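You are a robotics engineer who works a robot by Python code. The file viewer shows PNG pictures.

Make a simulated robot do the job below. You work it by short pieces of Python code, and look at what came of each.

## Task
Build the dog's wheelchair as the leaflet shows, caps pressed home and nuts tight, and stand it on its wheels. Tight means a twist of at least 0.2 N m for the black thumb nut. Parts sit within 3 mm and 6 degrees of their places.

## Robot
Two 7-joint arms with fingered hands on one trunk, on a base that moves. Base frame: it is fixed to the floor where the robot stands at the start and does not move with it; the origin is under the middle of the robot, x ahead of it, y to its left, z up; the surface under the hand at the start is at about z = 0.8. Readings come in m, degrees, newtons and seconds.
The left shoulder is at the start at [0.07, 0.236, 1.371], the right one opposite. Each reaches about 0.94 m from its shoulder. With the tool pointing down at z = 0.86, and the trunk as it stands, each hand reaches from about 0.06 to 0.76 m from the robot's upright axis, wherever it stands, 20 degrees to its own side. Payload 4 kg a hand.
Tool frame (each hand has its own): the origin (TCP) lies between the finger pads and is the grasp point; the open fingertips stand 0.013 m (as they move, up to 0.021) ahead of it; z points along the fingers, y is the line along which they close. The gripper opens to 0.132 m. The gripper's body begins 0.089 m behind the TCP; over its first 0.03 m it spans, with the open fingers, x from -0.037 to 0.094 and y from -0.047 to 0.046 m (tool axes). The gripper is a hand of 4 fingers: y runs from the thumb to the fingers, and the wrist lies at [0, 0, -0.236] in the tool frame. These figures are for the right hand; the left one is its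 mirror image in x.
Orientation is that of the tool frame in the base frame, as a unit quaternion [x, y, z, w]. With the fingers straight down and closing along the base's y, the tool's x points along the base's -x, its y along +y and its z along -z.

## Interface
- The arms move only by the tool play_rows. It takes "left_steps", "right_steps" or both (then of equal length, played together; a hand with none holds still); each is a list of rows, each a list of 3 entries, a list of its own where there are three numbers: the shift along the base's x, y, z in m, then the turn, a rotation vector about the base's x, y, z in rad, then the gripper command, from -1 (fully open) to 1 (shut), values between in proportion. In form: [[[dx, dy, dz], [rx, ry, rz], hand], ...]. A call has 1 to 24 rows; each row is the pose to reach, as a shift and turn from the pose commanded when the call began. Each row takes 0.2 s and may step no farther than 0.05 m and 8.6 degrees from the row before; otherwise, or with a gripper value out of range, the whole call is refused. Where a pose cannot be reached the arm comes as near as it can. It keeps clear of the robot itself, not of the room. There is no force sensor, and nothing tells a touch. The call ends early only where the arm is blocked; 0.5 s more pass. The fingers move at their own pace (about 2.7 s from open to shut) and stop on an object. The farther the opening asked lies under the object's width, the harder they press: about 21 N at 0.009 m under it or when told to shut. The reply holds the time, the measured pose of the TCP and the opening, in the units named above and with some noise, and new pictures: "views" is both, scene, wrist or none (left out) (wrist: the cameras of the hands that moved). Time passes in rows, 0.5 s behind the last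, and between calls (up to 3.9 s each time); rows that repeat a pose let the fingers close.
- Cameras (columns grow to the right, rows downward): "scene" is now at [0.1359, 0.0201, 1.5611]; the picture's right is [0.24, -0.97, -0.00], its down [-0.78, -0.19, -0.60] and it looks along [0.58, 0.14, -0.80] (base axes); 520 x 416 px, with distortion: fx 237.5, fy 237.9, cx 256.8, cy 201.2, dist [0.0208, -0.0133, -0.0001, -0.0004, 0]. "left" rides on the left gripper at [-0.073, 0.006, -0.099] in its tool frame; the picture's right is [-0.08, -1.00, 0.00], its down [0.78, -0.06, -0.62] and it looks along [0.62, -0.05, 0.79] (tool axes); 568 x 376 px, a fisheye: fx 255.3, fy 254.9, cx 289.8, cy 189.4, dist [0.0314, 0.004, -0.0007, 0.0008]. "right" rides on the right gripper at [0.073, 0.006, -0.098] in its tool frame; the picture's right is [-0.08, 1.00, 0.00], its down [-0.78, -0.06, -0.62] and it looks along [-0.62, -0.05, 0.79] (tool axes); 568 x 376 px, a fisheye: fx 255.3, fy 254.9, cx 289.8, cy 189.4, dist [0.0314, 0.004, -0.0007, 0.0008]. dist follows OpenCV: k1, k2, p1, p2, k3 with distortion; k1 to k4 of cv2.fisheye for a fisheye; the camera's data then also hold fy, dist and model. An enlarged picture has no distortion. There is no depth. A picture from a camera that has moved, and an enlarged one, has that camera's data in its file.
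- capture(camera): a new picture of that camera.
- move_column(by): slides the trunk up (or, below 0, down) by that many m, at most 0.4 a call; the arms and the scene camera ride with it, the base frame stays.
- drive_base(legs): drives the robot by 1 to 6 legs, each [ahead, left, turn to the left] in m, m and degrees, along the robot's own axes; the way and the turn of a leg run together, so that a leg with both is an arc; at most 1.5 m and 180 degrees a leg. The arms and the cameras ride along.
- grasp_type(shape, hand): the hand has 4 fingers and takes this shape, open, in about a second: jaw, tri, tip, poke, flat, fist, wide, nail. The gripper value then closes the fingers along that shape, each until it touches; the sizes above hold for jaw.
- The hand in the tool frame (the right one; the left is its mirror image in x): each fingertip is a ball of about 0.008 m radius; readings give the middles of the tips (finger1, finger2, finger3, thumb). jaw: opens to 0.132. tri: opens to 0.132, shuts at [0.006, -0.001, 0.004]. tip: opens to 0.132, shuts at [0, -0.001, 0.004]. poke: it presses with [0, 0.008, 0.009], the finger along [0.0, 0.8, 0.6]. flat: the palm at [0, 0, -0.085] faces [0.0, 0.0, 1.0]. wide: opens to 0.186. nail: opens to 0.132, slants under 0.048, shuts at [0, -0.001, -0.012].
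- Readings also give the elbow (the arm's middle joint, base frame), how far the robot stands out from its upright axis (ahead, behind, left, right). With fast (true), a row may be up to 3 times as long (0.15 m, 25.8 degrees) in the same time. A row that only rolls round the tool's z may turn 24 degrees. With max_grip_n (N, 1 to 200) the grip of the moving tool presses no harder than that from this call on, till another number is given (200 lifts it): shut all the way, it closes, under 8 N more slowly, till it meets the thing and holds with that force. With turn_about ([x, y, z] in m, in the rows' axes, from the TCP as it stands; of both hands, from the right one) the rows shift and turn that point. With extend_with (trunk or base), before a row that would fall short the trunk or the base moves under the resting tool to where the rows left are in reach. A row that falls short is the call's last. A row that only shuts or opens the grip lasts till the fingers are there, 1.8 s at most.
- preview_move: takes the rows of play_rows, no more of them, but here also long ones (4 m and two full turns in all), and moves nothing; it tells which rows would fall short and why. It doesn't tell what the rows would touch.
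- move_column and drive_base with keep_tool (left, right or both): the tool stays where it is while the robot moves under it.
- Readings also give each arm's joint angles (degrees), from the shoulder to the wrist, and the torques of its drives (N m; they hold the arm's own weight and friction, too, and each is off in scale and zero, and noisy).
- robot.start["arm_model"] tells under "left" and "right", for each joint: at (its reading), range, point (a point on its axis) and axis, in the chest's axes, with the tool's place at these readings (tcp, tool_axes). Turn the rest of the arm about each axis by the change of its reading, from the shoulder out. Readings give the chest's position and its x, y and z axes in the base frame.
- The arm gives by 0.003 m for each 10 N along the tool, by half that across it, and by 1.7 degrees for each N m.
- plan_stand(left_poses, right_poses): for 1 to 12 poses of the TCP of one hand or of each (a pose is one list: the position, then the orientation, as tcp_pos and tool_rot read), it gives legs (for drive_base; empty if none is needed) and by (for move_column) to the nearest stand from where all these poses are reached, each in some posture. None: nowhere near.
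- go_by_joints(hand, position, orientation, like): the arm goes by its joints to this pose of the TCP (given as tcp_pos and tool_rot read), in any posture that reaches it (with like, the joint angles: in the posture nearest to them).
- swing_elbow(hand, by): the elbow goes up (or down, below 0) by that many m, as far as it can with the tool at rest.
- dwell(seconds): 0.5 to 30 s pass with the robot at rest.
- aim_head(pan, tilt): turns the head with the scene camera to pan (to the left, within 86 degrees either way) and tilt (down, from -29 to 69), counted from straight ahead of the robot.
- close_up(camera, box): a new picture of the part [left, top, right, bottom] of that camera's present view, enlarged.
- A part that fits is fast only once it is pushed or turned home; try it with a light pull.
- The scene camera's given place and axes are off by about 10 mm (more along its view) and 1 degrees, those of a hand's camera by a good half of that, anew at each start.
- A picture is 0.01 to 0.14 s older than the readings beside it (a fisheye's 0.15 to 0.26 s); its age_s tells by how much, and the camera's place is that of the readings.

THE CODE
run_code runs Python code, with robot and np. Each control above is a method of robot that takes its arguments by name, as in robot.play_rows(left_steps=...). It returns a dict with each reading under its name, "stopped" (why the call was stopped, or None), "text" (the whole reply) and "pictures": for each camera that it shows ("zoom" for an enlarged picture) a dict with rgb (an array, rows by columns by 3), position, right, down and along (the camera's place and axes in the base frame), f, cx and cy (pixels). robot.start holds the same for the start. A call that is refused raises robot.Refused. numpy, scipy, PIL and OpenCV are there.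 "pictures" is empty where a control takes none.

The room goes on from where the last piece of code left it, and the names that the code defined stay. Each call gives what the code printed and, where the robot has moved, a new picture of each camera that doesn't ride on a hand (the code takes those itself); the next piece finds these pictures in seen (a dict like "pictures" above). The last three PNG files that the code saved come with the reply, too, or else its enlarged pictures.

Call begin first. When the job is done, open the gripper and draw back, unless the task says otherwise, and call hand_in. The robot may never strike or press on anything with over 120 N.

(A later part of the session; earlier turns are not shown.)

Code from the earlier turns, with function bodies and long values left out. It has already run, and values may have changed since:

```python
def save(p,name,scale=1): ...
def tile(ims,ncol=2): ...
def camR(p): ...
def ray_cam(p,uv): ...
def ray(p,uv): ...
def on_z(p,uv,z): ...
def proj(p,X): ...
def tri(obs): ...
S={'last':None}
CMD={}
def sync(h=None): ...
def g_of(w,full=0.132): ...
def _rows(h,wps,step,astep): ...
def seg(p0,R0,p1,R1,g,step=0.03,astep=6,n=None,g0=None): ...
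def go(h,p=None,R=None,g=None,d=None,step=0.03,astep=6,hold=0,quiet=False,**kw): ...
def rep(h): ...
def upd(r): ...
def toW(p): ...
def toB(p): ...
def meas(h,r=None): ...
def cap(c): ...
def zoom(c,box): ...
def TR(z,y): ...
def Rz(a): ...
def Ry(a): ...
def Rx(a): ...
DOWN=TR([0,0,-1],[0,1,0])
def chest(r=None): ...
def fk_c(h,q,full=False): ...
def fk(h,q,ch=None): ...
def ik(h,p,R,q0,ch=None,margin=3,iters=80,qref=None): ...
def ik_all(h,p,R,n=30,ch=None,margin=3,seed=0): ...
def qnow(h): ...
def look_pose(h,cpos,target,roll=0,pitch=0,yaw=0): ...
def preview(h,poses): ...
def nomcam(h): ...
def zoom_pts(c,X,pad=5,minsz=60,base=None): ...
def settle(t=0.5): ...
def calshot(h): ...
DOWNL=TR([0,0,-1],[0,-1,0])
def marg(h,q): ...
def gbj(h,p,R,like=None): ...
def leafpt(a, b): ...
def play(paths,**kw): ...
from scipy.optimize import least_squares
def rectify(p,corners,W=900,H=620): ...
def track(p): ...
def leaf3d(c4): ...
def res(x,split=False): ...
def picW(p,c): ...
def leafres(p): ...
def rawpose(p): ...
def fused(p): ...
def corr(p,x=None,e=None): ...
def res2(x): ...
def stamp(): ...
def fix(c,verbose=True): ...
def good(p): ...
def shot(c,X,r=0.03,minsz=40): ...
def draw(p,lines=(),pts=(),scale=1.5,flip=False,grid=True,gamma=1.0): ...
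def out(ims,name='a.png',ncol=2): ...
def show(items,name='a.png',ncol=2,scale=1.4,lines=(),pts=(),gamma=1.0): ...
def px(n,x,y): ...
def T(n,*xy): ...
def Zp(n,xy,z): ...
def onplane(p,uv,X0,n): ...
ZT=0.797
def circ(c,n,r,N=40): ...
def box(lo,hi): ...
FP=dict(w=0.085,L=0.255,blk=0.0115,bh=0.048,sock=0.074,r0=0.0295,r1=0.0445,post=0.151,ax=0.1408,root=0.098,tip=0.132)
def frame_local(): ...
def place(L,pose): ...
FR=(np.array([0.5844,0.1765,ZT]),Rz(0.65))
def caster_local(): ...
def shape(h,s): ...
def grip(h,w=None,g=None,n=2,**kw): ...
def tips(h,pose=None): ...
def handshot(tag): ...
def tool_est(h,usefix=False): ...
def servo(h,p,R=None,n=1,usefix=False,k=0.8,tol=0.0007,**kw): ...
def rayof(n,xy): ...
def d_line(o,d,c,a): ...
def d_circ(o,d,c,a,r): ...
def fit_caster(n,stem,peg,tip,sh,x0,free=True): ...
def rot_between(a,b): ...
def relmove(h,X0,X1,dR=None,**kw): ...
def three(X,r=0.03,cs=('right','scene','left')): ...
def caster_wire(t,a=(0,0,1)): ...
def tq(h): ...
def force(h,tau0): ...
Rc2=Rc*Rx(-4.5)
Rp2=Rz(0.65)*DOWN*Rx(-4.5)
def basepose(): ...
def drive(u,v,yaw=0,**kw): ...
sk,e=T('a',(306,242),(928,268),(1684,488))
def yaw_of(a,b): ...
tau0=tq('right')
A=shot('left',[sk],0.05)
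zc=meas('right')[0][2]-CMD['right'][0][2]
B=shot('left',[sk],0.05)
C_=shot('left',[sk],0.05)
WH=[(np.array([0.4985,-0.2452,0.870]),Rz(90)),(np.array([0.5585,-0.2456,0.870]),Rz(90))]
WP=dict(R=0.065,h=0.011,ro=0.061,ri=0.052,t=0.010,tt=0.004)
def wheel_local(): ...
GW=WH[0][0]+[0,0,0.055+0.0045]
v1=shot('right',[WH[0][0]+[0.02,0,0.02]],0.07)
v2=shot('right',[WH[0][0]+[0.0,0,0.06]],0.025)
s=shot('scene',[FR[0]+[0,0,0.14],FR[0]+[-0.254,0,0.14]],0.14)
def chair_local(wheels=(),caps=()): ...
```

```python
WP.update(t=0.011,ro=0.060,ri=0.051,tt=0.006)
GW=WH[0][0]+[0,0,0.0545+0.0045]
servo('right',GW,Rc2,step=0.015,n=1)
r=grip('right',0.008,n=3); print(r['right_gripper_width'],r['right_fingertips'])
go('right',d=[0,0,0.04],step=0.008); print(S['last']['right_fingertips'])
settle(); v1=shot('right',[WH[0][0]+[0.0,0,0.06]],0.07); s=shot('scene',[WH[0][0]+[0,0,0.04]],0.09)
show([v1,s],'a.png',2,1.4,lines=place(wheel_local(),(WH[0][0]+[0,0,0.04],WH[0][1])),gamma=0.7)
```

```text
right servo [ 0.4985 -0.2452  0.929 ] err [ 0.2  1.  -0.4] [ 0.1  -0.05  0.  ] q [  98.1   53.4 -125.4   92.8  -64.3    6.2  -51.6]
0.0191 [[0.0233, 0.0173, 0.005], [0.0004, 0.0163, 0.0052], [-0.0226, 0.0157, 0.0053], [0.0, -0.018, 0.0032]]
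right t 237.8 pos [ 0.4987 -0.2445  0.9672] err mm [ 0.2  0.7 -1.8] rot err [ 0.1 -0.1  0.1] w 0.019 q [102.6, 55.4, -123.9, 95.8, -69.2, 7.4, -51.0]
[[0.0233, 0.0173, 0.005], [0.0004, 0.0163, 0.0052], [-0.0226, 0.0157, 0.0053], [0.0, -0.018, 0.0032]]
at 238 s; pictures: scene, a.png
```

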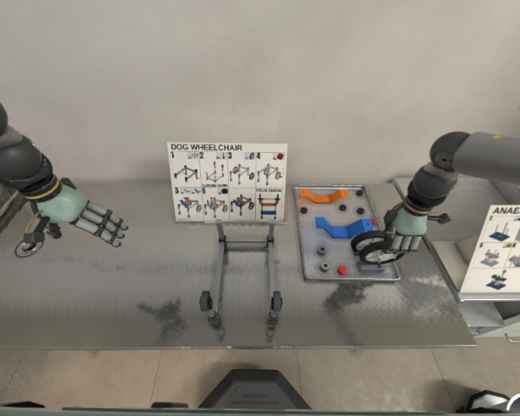

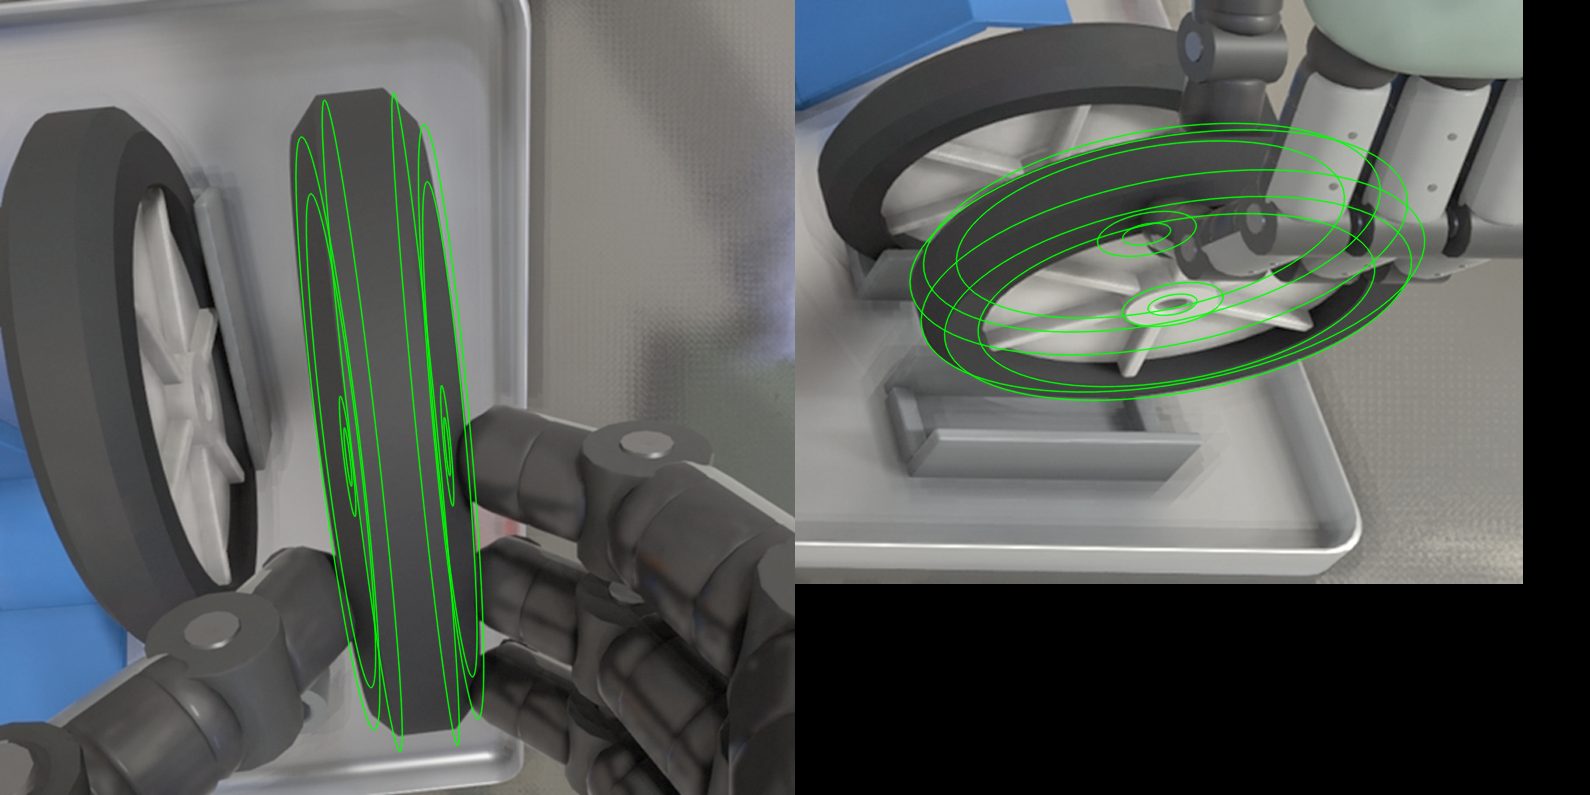

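```python
go('right',d=[0,0,0.10],step=0.02)
go('right',[0.52,-0.10,1.07],Rp2,step=0.025,astep=6)
def fw(x,y,z): return FR[0]+FR[1].apply([x,y,z])
FR=(np.array([0.5838,0.1765,ZT]),Rz(0.65))
hubR=fw(0,-(0.132+0.011+0.015),FP['ax'])
servo('right',hubR+[0,0,0.059],Rp2,step=0.02,n=1)
RLp=Rz(-90+0.65)*DOWNL*Rx(-4)
shape('left','tip'); grip('left',0.04,n=2)
postL=fw(0,0.085,0.141)
print(preview('left',[(postL+[0,0.03,0.12],RLp),(postL,RLp)])['text'])
go('left',postL+[0,0.03,0.13],RLp,astep=8)
servo('left',postL+[0,0,0.045],RLp,n=1); fix('scene')
L=place(chair_local(),FR)+place(wheel_local(),(hubR,FR[1]))
v1=shot('left',[postL,postL+[0,0,0.03]],0.04); v2=shot('left',[hubR],0.07); v3=shot('scene',[hubR],0.075); v4=shot('right',[hubR],0.07)
show([v1,v2,v3,v4],'a.png',2,1.4,lines=L,gamma=0.7)
```

```text
right t 239.8 pos [ 0.4965 -0.2459  1.0687] err mm [-2.  -0.7 -0.3] rot err [ 0.1 -0.1  0.1] w 0.019 q [116.5, 56.5, -124.2, 99.6, -79.5, 14.8, -50.6]
right t 243.9 pos [ 0.5193 -0.0993  1.069 ] err mm [-0.7  0.7 -1. ] rot err [-0.   0.3 -0.1] w 0.019 q [110.8, 45.4, -115.2, 105.9, -72.6, 13.6, 58.8]
right servo [0.5856 0.0185 0.9968] err [-1.1 -1.1  0. ] [-0.2  -0.09 -0.12] q [  99.2   23.3 -115.2   85.2  -65.1   12.    62. ]
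every row is in reach
left fingertips at the last pose, as now bent (base frame): [[0.729, 0.412, 0.955], [0.791, 0.372, 0.936], [0.718, 0.367, 0.955], [0.847, 0.358, 0.933]]
left t 255.0 pos [0.5831 0.2906 1.0668] err mm [ 0.3 -0.9 -1.2] rot err [-0.   0.1 -0. ] w 0.04 q [111.3, 20.8, -122.8, 84.9, -68.7, 25.3, -27.2]
left servo [0.5828 0.2615 0.983 ] err [0.9 0.6 0. ] [-0.06  0.07  0.01] q [ 101.6   15.9 -123.5   79.4  -63.6   19.8  -25.4]
fix scene 88 [ 0.16 -0.15  0.19] [-0.02 -0.01 -0.  ] rms 0.079
at 258 s; pictures: scene, a.png
```

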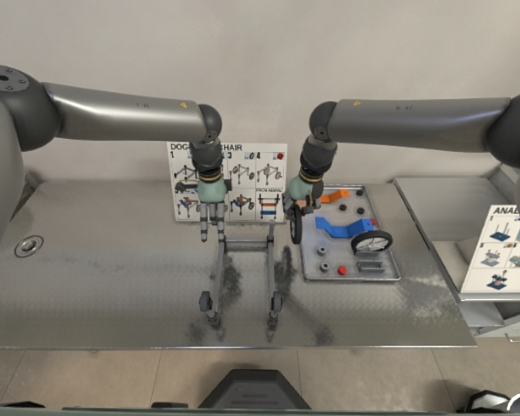

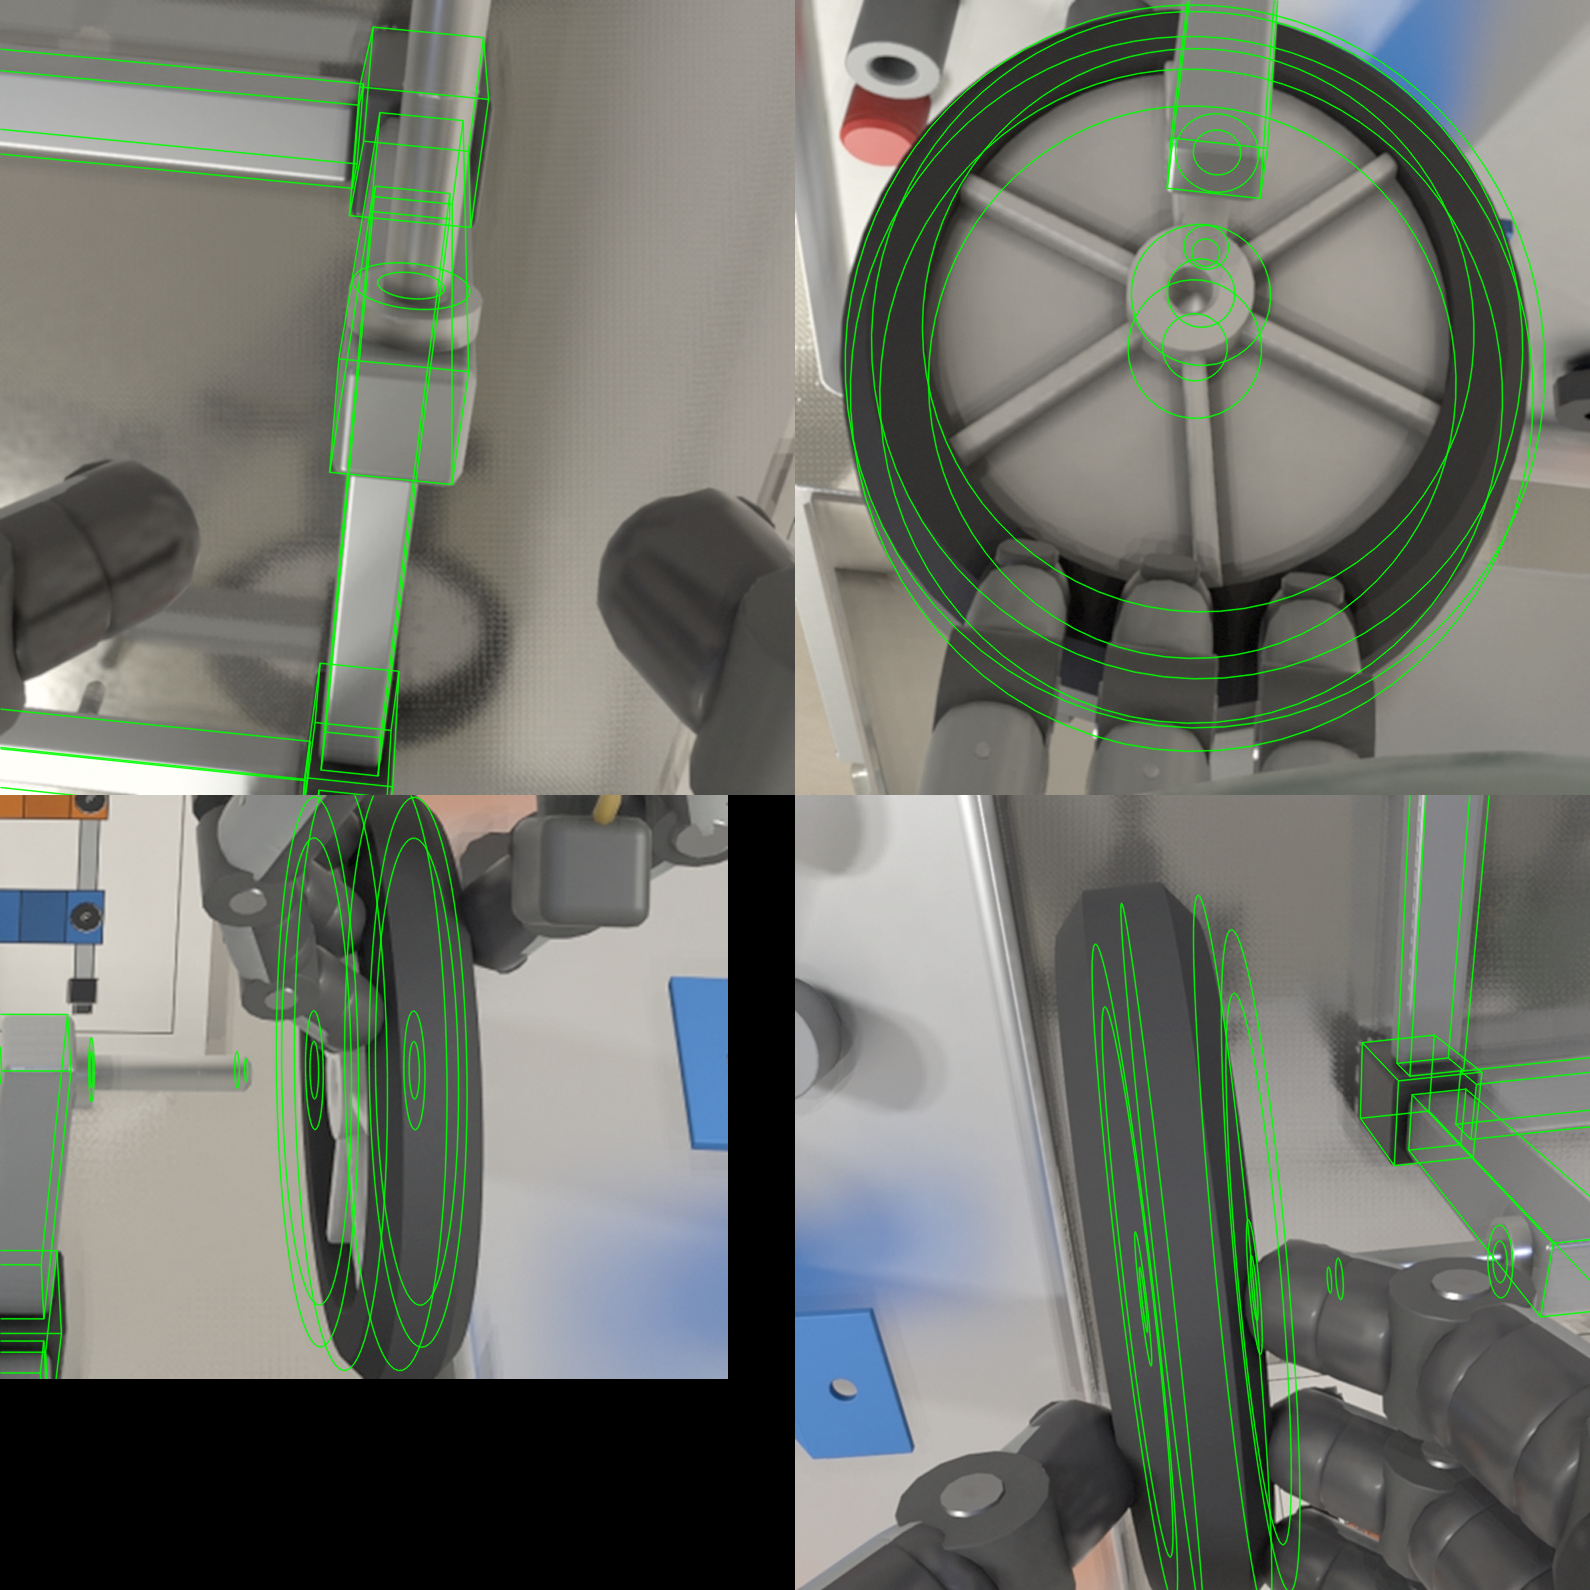

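```python
servo('left',postL+[-0.0005,0,0.001],RLp,n=0,step=0.015)
r=grip('left',0.002,n=3); print(r['left_gripper_width'],r['left_fingertips']); settle(); fix('scene')
hubR2=hubR+[0,-0.003,0]
v2=shot('left',[hubR2],0.07); v3=shot('scene',[hubR2],0.085); v4=shot('right',[hubR2],0.07); v5=shot('left',[hubR2,hubR2+[0,0.06,0]],0.02)
v6=shot('scene',[hubR2+[0,0.03,0]],0.035); v7=shot('left',[postL],0.04)
show([v2,v3,v4,v5,v6,v7],'a.png',3,1.15,gamma=0.7)
```

```text
left servo [0.5823 0.2615 0.939 ] err [1.5 0.9 0.6] [-0.04  0.06  0.1 ] q [  96.8   14.7 -124.8   76.   -60.8   17.4  -26.4]
0.0115 [[-0.0231, 0.0895, -0.0022], [0.0003, 0.0132, 0.005], [0.0234, 0.0886, -0.0023], [-0.0002, -0.0139, 0.0038]]
fix scene 81 [ 0.29 -0.08  0.19] [-0.03 -0.01 -0.01] rms 0.059
at 262 s; pictures: scene, a.png
```

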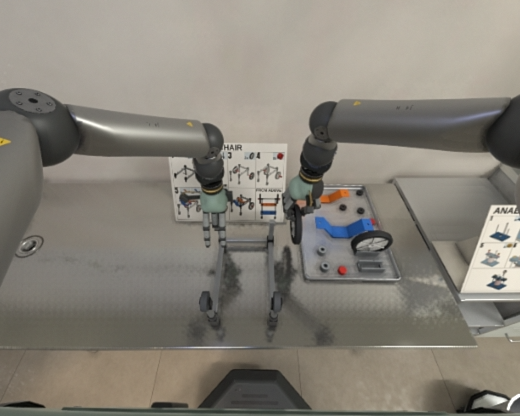

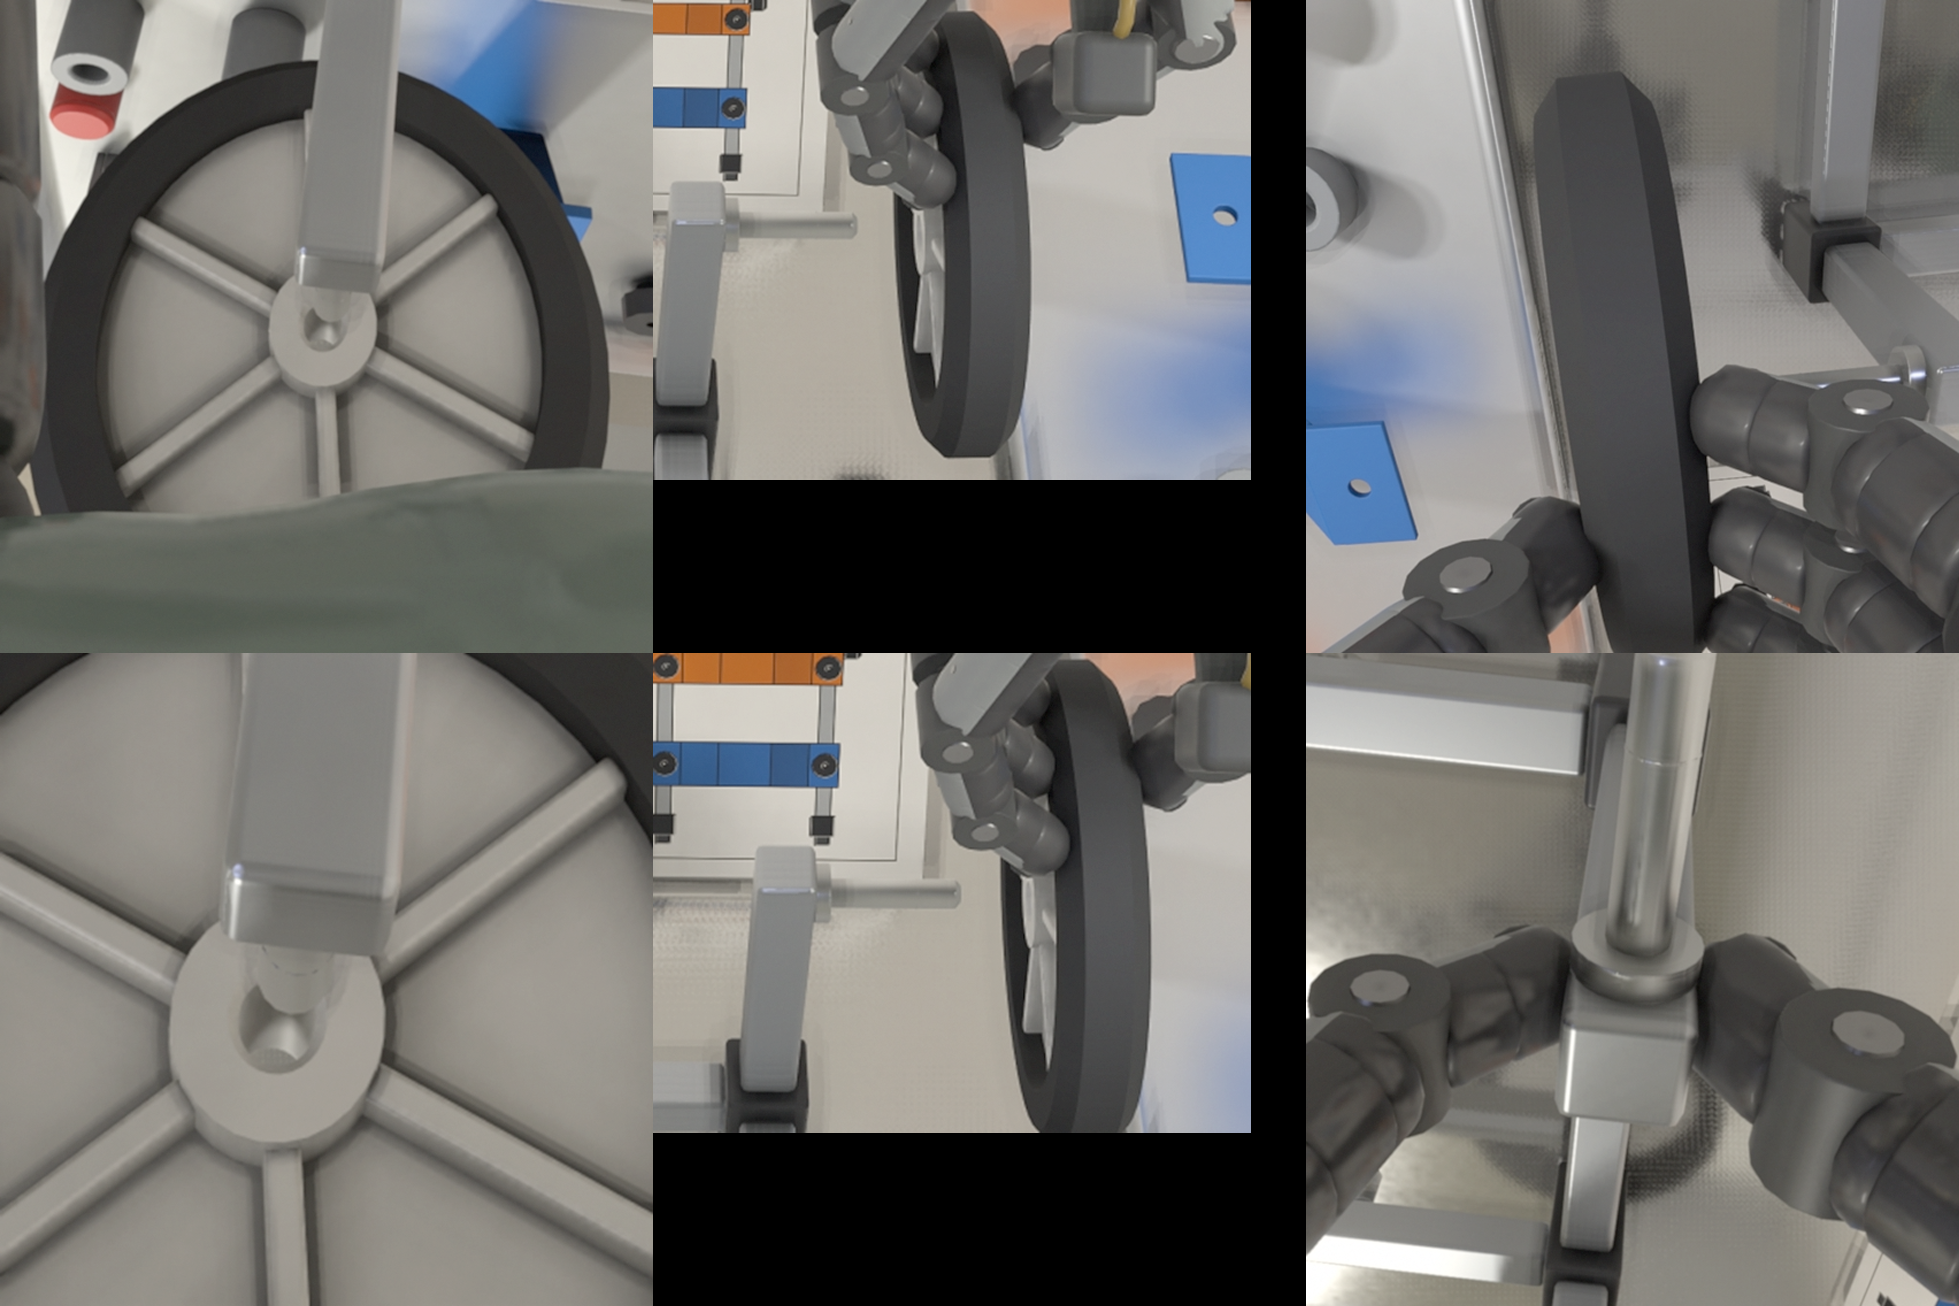

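```python
def sd_rev(P,c,a,prof):
    # signed distance-like for convex solid of revolution; prof: list of (nr,ny,d) half planes in (r,|y|)
    D=P-c; y=D@a; r=np.linalg.norm(D-np.outer(y,a),axis=1); y=np.abs(y)
    return np.max([nr*r+ny*y-d for nr,ny,d in prof],axis=0)
def sil(o,d,c,a,prof,R=0.08):
    t0=(c-o)@d; t=t0+np.linspace(-R,R,321); s=sd_rev(o+np.outer(t,d),c,a,prof); k=s.argmin()
    t=t[k]+np.linspace(-R/160,R/160,41); return sd_rev(o+np.outer(t,d),c,a,prof).min()
WPROF=[(1,0,0.065),(0,1,0.011),(0.7071,0.7071,0.7071*0.071)]
def d_pt(o,d,X): v=X-o; return v-d*(v@d)
def fit_wheel(n,sils,hubpts,c0,side,hubrim=()):
    O=[rayof(n,xy) for xy in sils]; H=[rayof(n,xy) for xy in hubpts]; HR=[rayof(n,xy) for xy in hubrim]
    def un(x): a=np.array([x[3],1,x[4]]); return x[:3],a/np.linalg.norm(a)
    def f(x):
        c,a=un(x); return np.r_[[sil(o,d,c,a,WPROF) for o,d in O],np.ravel([2*d_pt(o,d,c+side*0.011*a) for o,d in H]),[d_circ(o,d,c+side*0.011*a,a,0.0122) for o,d in HR]]*1000
    s=least_squares(f,np.r_[c0,0,0],x_scale=[1e-3]*3+[0.02]*2,loss='soft_l1',f_scale=0.5); c,a=un(s.x); print('wheel',c,a,s.fun.round(1)); return c,a
wc,wa=fit_wheel('a',[(609,390),(560,205),(450,85),(270,64),(130,150),(60,260),(895,250),(908,380),(925,435),(965,457),(1015,430),(1031,270),(1022,130),(995,25),(962,12),(1535,125),(1545,260),(1570,440),(1590,74),(1655,105),(1680,240),(1697,360),(1714,590),(1605,630)],[(322,327),(277,1027),(922,233),(1030,905)],hubR2,+1)
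tipR,e=T('a',(290,985),(857,225),(961,894)); print('tip',tipR,e,fw(0,-0.132,FP['ax']))
print('postR',T('a',(340,267),(309,911),(698,200),(785,866)),fw(0,-0.085,0.151)); print('postL',T('a',(1625,1060),(1625,1060)) if 0 else Zp('a',(1627,1065),0.948),fw(0,0.085,0.151))
def wheel_at(c,a): return place(wheel_local(),(c,rot_between([0,1,0],a)))
show([v2,v3,v4,v5,v6,v7],'b.png',3,1.0,gamma=0.7,lines=wheel_at(wc,wa)+place(frame_local(),FR))
```

```text
wheel [0.5836 0.0134 0.9357] [-0.0165  0.9995 -0.0285] [-0.1  0.3  2.3  0.8 -0.9 -1.4  0.3  0.  -0.5 -0.2 -0.2 -0.6 -0.6  0.6 -0.4 -0.2 -0.1 -0.1 -0.1  0.2 -0.3 -0.1 -0.1 -0.   0.3  0.  -0.1 -0.1  0.2
 -0.6 -0.   0.6 -0.1  1.2 -0.1  0.9]
tip [0.5841 0.0433 0.938 ] [0.  0.1 0.1] [0.5853 0.0445 0.9378]
postR (array([0.5848, 0.0907, 0.9483]), array([0.6, 0.4, 0.5, 0.4])) [0.5848 0.0915 0.948 ]
postL [0.5834 0.2621 0.948 ] [0.5828 0.2615 0.948 ]
at 262 s; pictures: b.png
```

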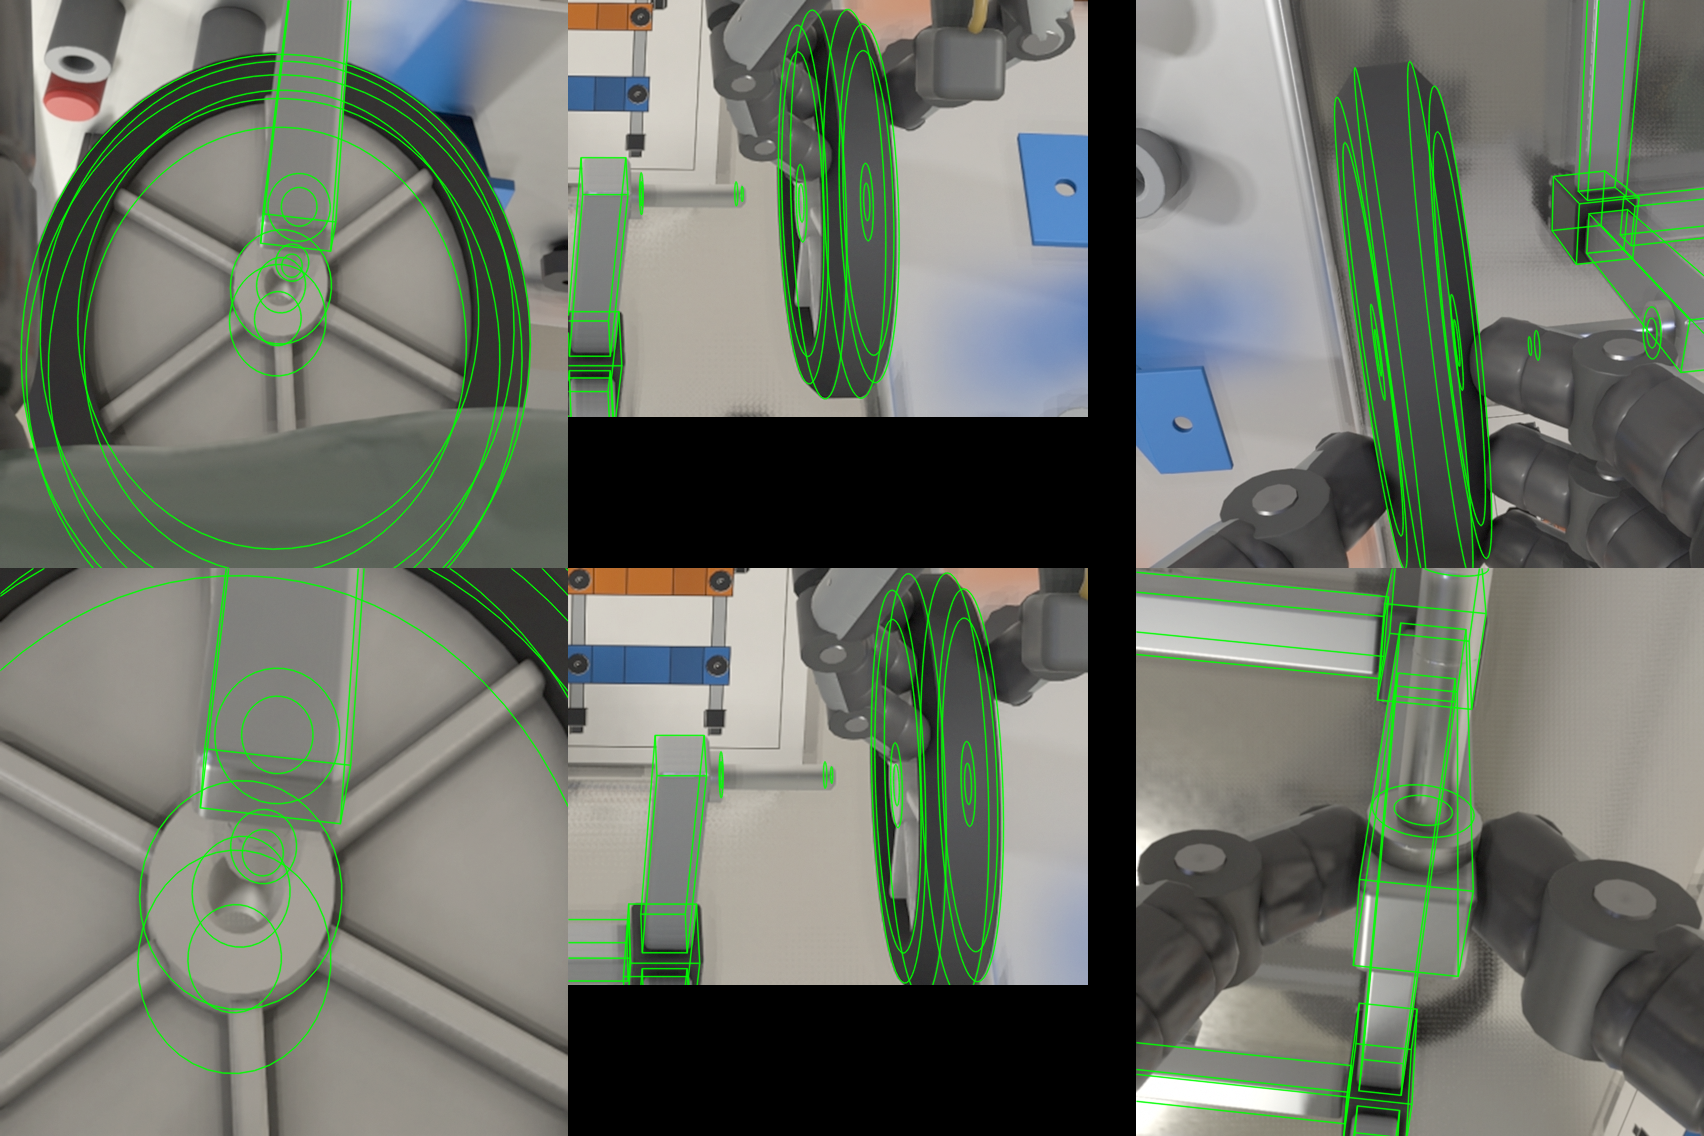

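```python
axd=FR[1].apply([0,1,0]); tipR=np.array([0.5850,0.0437,0.938])
face=wc+0.011*wa; tgt=tipR-0.003*axd
relmove('right',face,tgt,rot_between(wa,axd),step=0.006,astep=2); settle(); fix('scene')
v5=shot('left',[tgt],0.018,minsz=30); v6=shot('scene',[tgt],0.03); v4=shot('right',[tgt],0.06)
show([v5,v6,v4],'a.png',3,1.15,gamma=0.7,lines=[circ(tgt,axd,0.0122),circ(tgt,axd,0.005),(circ(tipR+0.002*axd,axd,0.004),(255,255,0))]+wheel_at(tgt-0.011*axd,axd)[:6])
```

```text
right t 263.1 pos [0.5862 0.0294 0.9975] err mm [-1.  -3.6 -1.7] rot err [-0.   0.1  0.3] w 0.0189 q [98.7, 22.8, -114.0, 84.8, -64.6, 12.5, 62.4]
fix scene 77 [ 0.27 -0.02  0.25] [-0.03  0.   -0.  ] rms 0.056
at 264 s; pictures: scene, a.png
```

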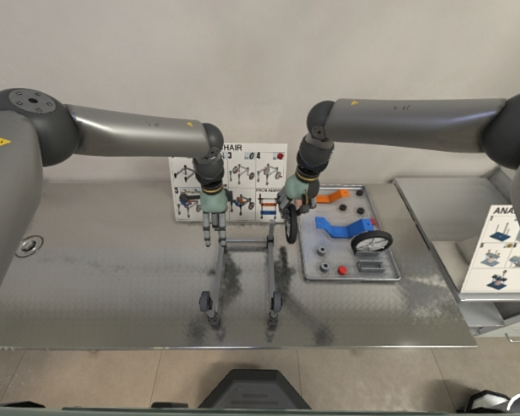

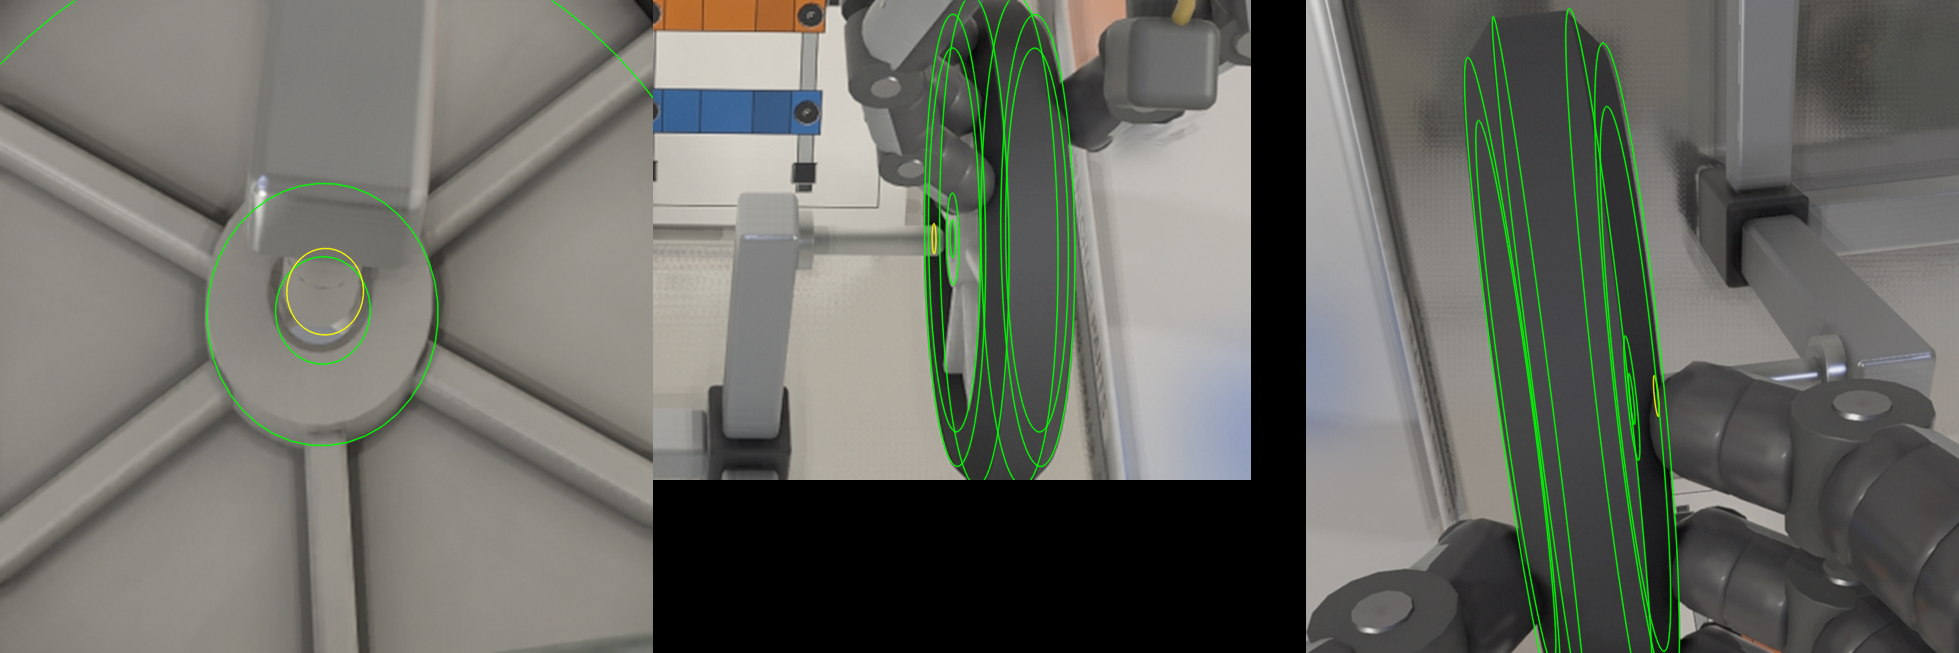

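```python
go('right',d=[0,0,0.0012],quiet=True); go('right',d=0.002*axd,quiet=True); tau0=tq('right'); tauL=tq('left'); PV=[]
for dd in (0.004,0.006,0.008,0.008,0.006):
    go('right',d=dd*axd,step=0.003); Fr=force('right',tau0); print('   F',Fr.round(1),'FL',force('left',tauL).round(1))
    if np.linalg.norm(Fr)>12: break
settle(); fix('scene'); hubF=fw(0,-0.109,FP['ax'])
v5=shot('left',[hubF],0.03); v6=shot('scene',[hubF],0.04); v4=shot('right',[hubF],0.06)
show([v5,v6,v4],'a.png',3,1.15,gamma=0.7,lines=wheel_at(hubF,axd)[:6]+place(frame_local(),FR))
```

```text
right t 266.2 pos [0.5858 0.0384 0.9998] err mm [-1.3 -0.6 -0.6] rot err [-0.  -0.   0.1] w 0.0188 q [98.6, 21.8, -113.6, 84.4, -64.8, 12.5, 63.1]
   F [ 1.   0.2 -0.5] FL [ 0.3  0.6 -0.6]
right t 266.9 pos [0.5854 0.0443 0.9981] err mm [-1.7 -0.7 -2.3] rot err [-0.   0.1  0.3] w 0.0188 q [98.4, 21.1, -113.4, 84.0, -64.9, 12.4, 63.5]
   F [ 0.7  0.1 -0.1] FL [ 0.5  0.2 -0.9]
right t 268.0 pos [0.5857 0.0523 0.9973] err mm [-1.2 -0.7 -3.1] rot err [-0.   0.1  0.3] w 0.0188 q [98.3, 20.2, -113.0, 83.7, -65.1, 12.3, 64.1]
   F [-0.6 -1.3  2.3] FL [ 0.1  0.6 -0.2]
right t 269.0 pos [0.5859 0.0593 0.9992] err mm [-1.  -1.7 -1.2] rot err [-0.   0.1  0.3] w 0.0188 q [98.1, 19.2, -112.7, 83.1, -65.3, 12.3, 64.5]
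   F [ 0.  -0.3  2. ] FL [-0.4 -0.2 -0.3]
right t 269.6 pos [0.5857 0.0665 0.9992] err mm [-1.1 -0.5 -1.2] rot err [-0.  -0.   0.1] w 0.0188 q [97.9, 18.5, -112.5, 82.9, -65.4, 12.2, 65.0]
   F [ 0.2 -0.1  0.7] FL [ 0.1 -0.4 -1.3]
fix scene 71 [0.21 0.27 0.29] [-0.03  0.01 -0.  ] rms 0.052
at 270 s; pictures: scene, a.png
```

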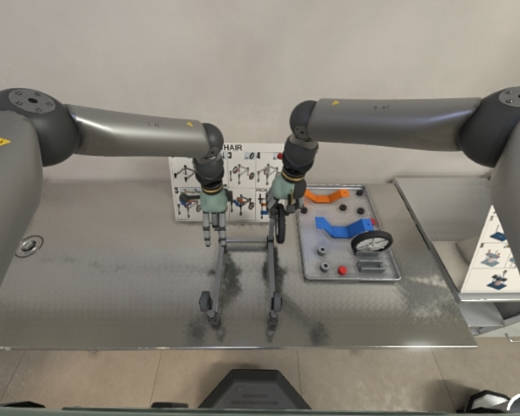

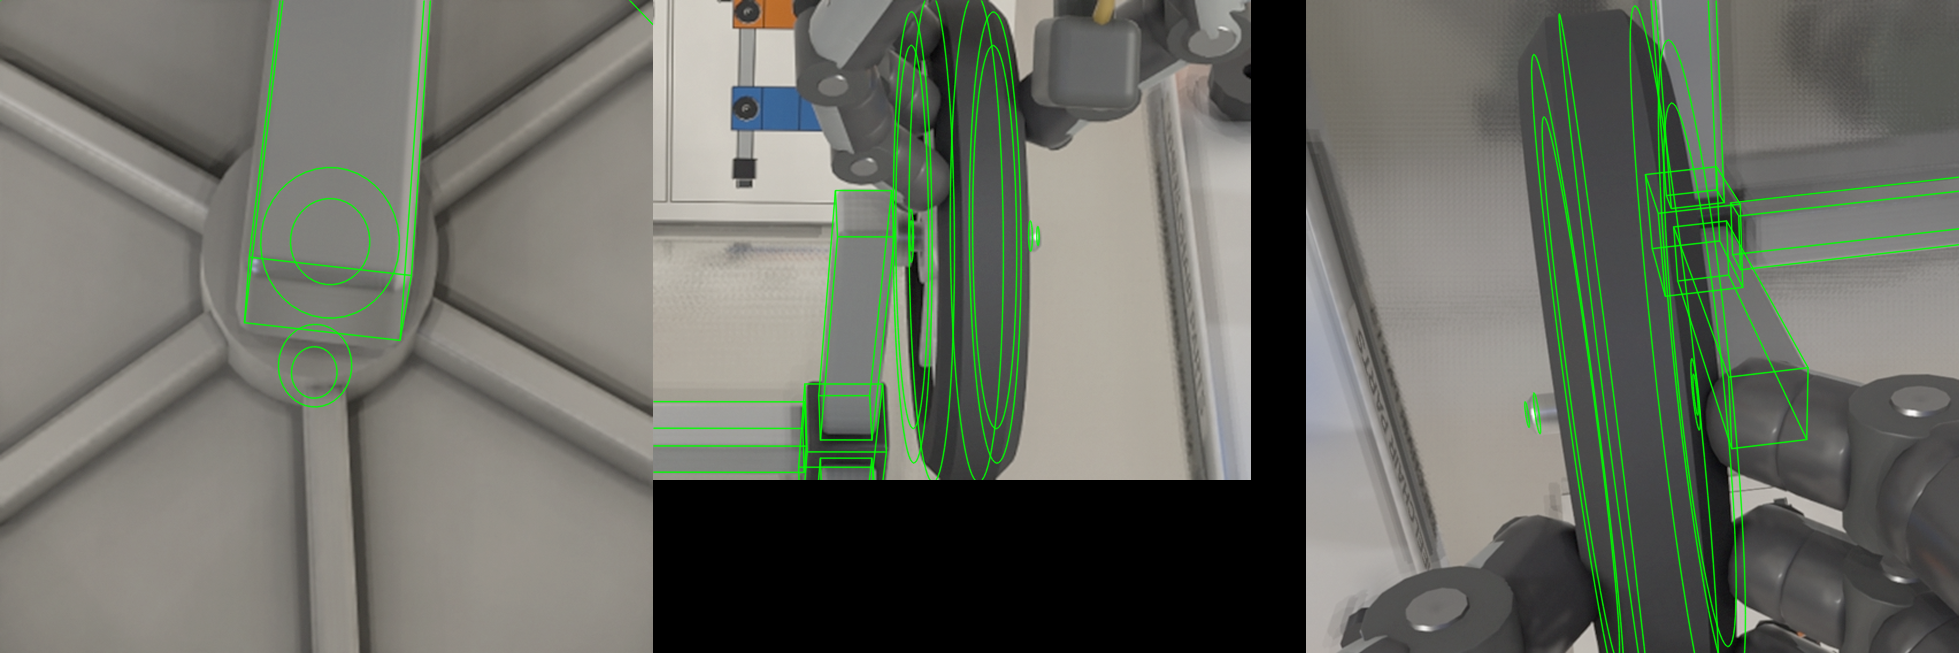

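```python
for dd in (0.002,0.0015,0.0015,0.0015):
    go('right',d=dd*axd,step=0.002); Fr=force('right',tau0); print('   F',Fr.round(1),'FL',force('left',tauL).round(1))
    if Fr[1]>4: break
settle(); fix('scene')
v6=shot('scene',[hubF],0.02,minsz=30); v4=shot('right',[hubF],0.06); v7=shot('left',[postL],0.04)
show([v6,v4,v7],'a.png',3,1.15,gamma=0.7,lines=wheel_at(hubF,axd)[:2])
```

```text
right t 270.8 pos [0.5853 0.0678 0.9989] err mm [-1.4 -1.2 -1.5] rot err [-0.1  0.1  0.3] w 0.0188 q [97.9, 18.2, -112.4, 82.7, -65.5, 12.2, 65.1]
   F [0.4 0.4 1. ] FL [-0.4  0.4  0.6]
right t 271.2 pos [0.585  0.0707 0.9981] err mm [-1.8  0.2 -2.3] rot err [-0.1  0.1  0.3] w 0.0188 q [97.8, 17.9, -112.4, 82.3, -65.5, 12.3, 65.1]
   F [ 1.   0.7 -0.4] FL [-0.3 -0.9 -0.5]
right t 271.9 pos [0.5867 0.0704 0.999 ] err mm [-0.  -1.6 -1.4] rot err [-0.1  0.1  0.1] w 0.0188 q [97.8, 17.7, -112.3, 82.1, -65.5, 12.3, 65.1]
   F [ 0.9  1.9 -0.6] FL [-0.1 -1.2  0.1]
right t 272.5 pos [0.5855 0.072  0.9987] err mm [-1.3 -1.5 -1.7] rot err [-0.1 -0.   0.2] w 0.0189 q [98.4, 17.2, -113.5, 82.2, -64.6, 13.0, 65.7]
   F [ 0.2  2.8 -0.6] FL [ 0.3 -2.7 -0.6]
fix scene 66 [0.2  0.16 0.26] [-0.03  0.   -0.  ] rms 0.064
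at 273 s; pictures: scene, a.png
```

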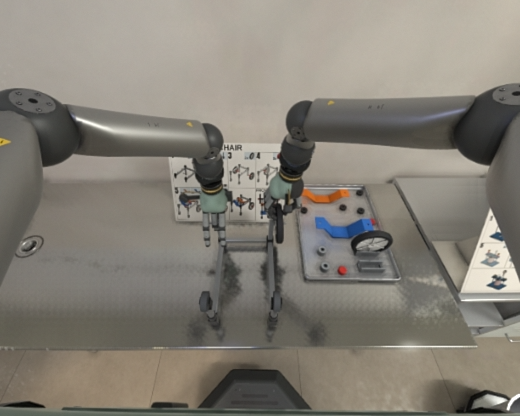

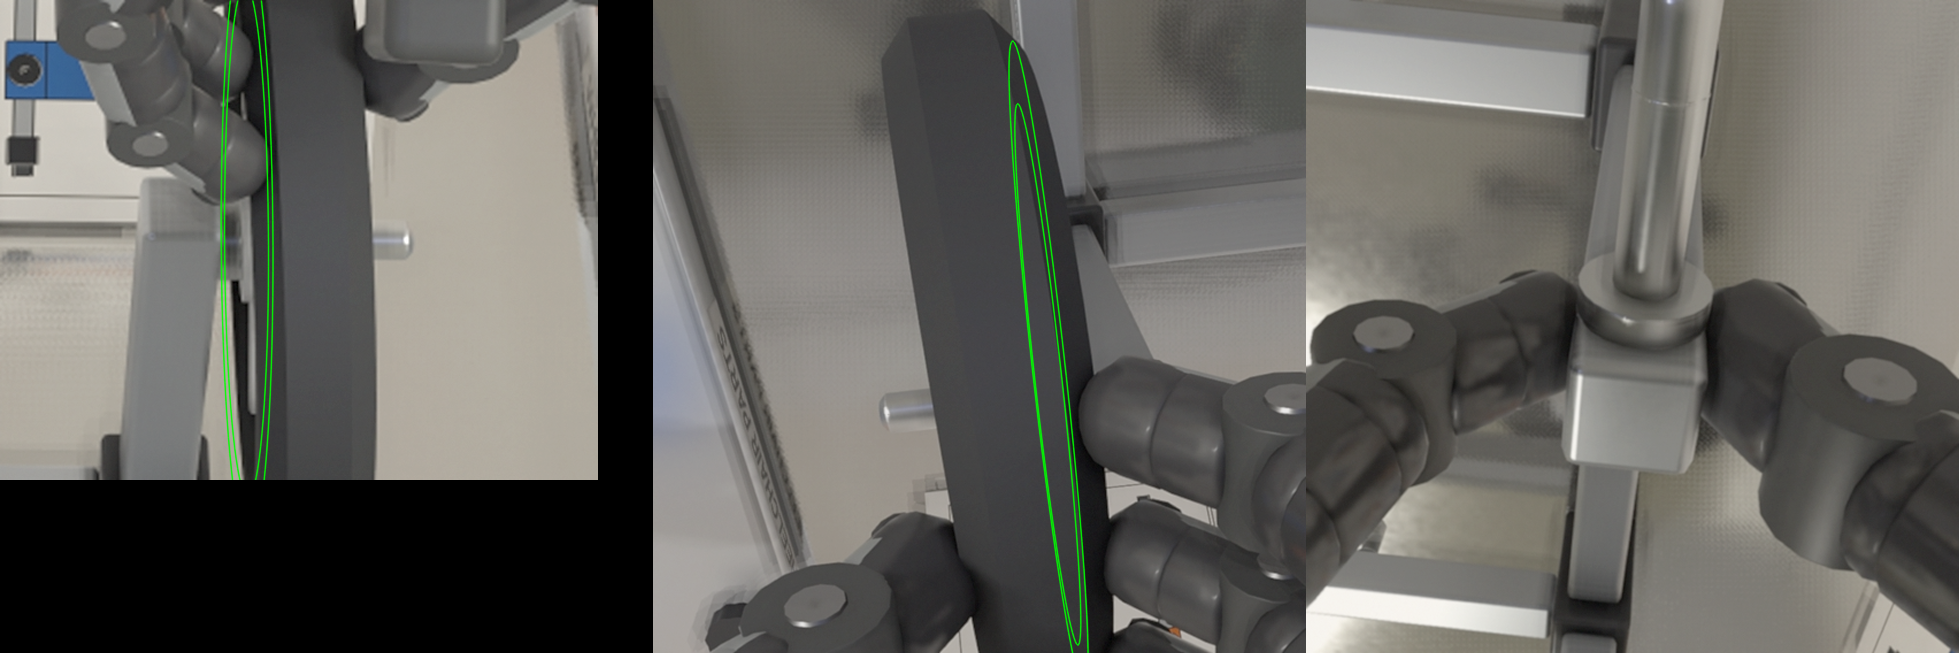

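```python
go('right',d=-0.0015*axd,quiet=True)
grip('right',0.045,n=2); go('right',d=[0,0,0.06],step=0.015)
grip('left',0.04,n=2); go('left',d=[0,0,0.13],step=0.02)
go('right',[0.42,-0.12,1.13],DOWN); settle(); fix('scene')
v6=shot('scene',[hubF],0.08); v5=shot('right',[hubF],0.07); v7=shot('left',[hubF],0.07)
show([v6,v5,v7],'a.png',3,1.15,gamma=0.7,lines=place(chair_local(wheels=(-1,)),FR))
```

```text
right t 276.1 pos [0.5868 0.0727 1.0586] err mm [ 0.1  0.7 -1.8] rot err [-0.   0.1  0.3] w 0.0459 q [103.5, 18.4, -110.2, 84.2, -69.6, 16.6, 66.2]
left t 279.9 pos [0.5835 0.2613 1.0689] err mm [ 1.1 -0.2 -0.1] rot err [0.  0.2 0.1] w 0.0406 q [110.0, 17.5, -120.6, 82.8, -69.9, 25.3, -25.5]
right t 282.2 pos [ 0.4182 -0.1214  1.1285] err mm [-1.8 -1.4 -1.5] rot err [ 0.3 -0.3  0.3] w 0.0459 q [130.7, 52.5, -124.0, 129.6, -74.3, 17.6, 72.0]
fix scene 87 [0.28 0.07 0.13] [-0.02 -0.   -0.  ] rms 0.055
at 283 s; pictures: scene, a.png
```

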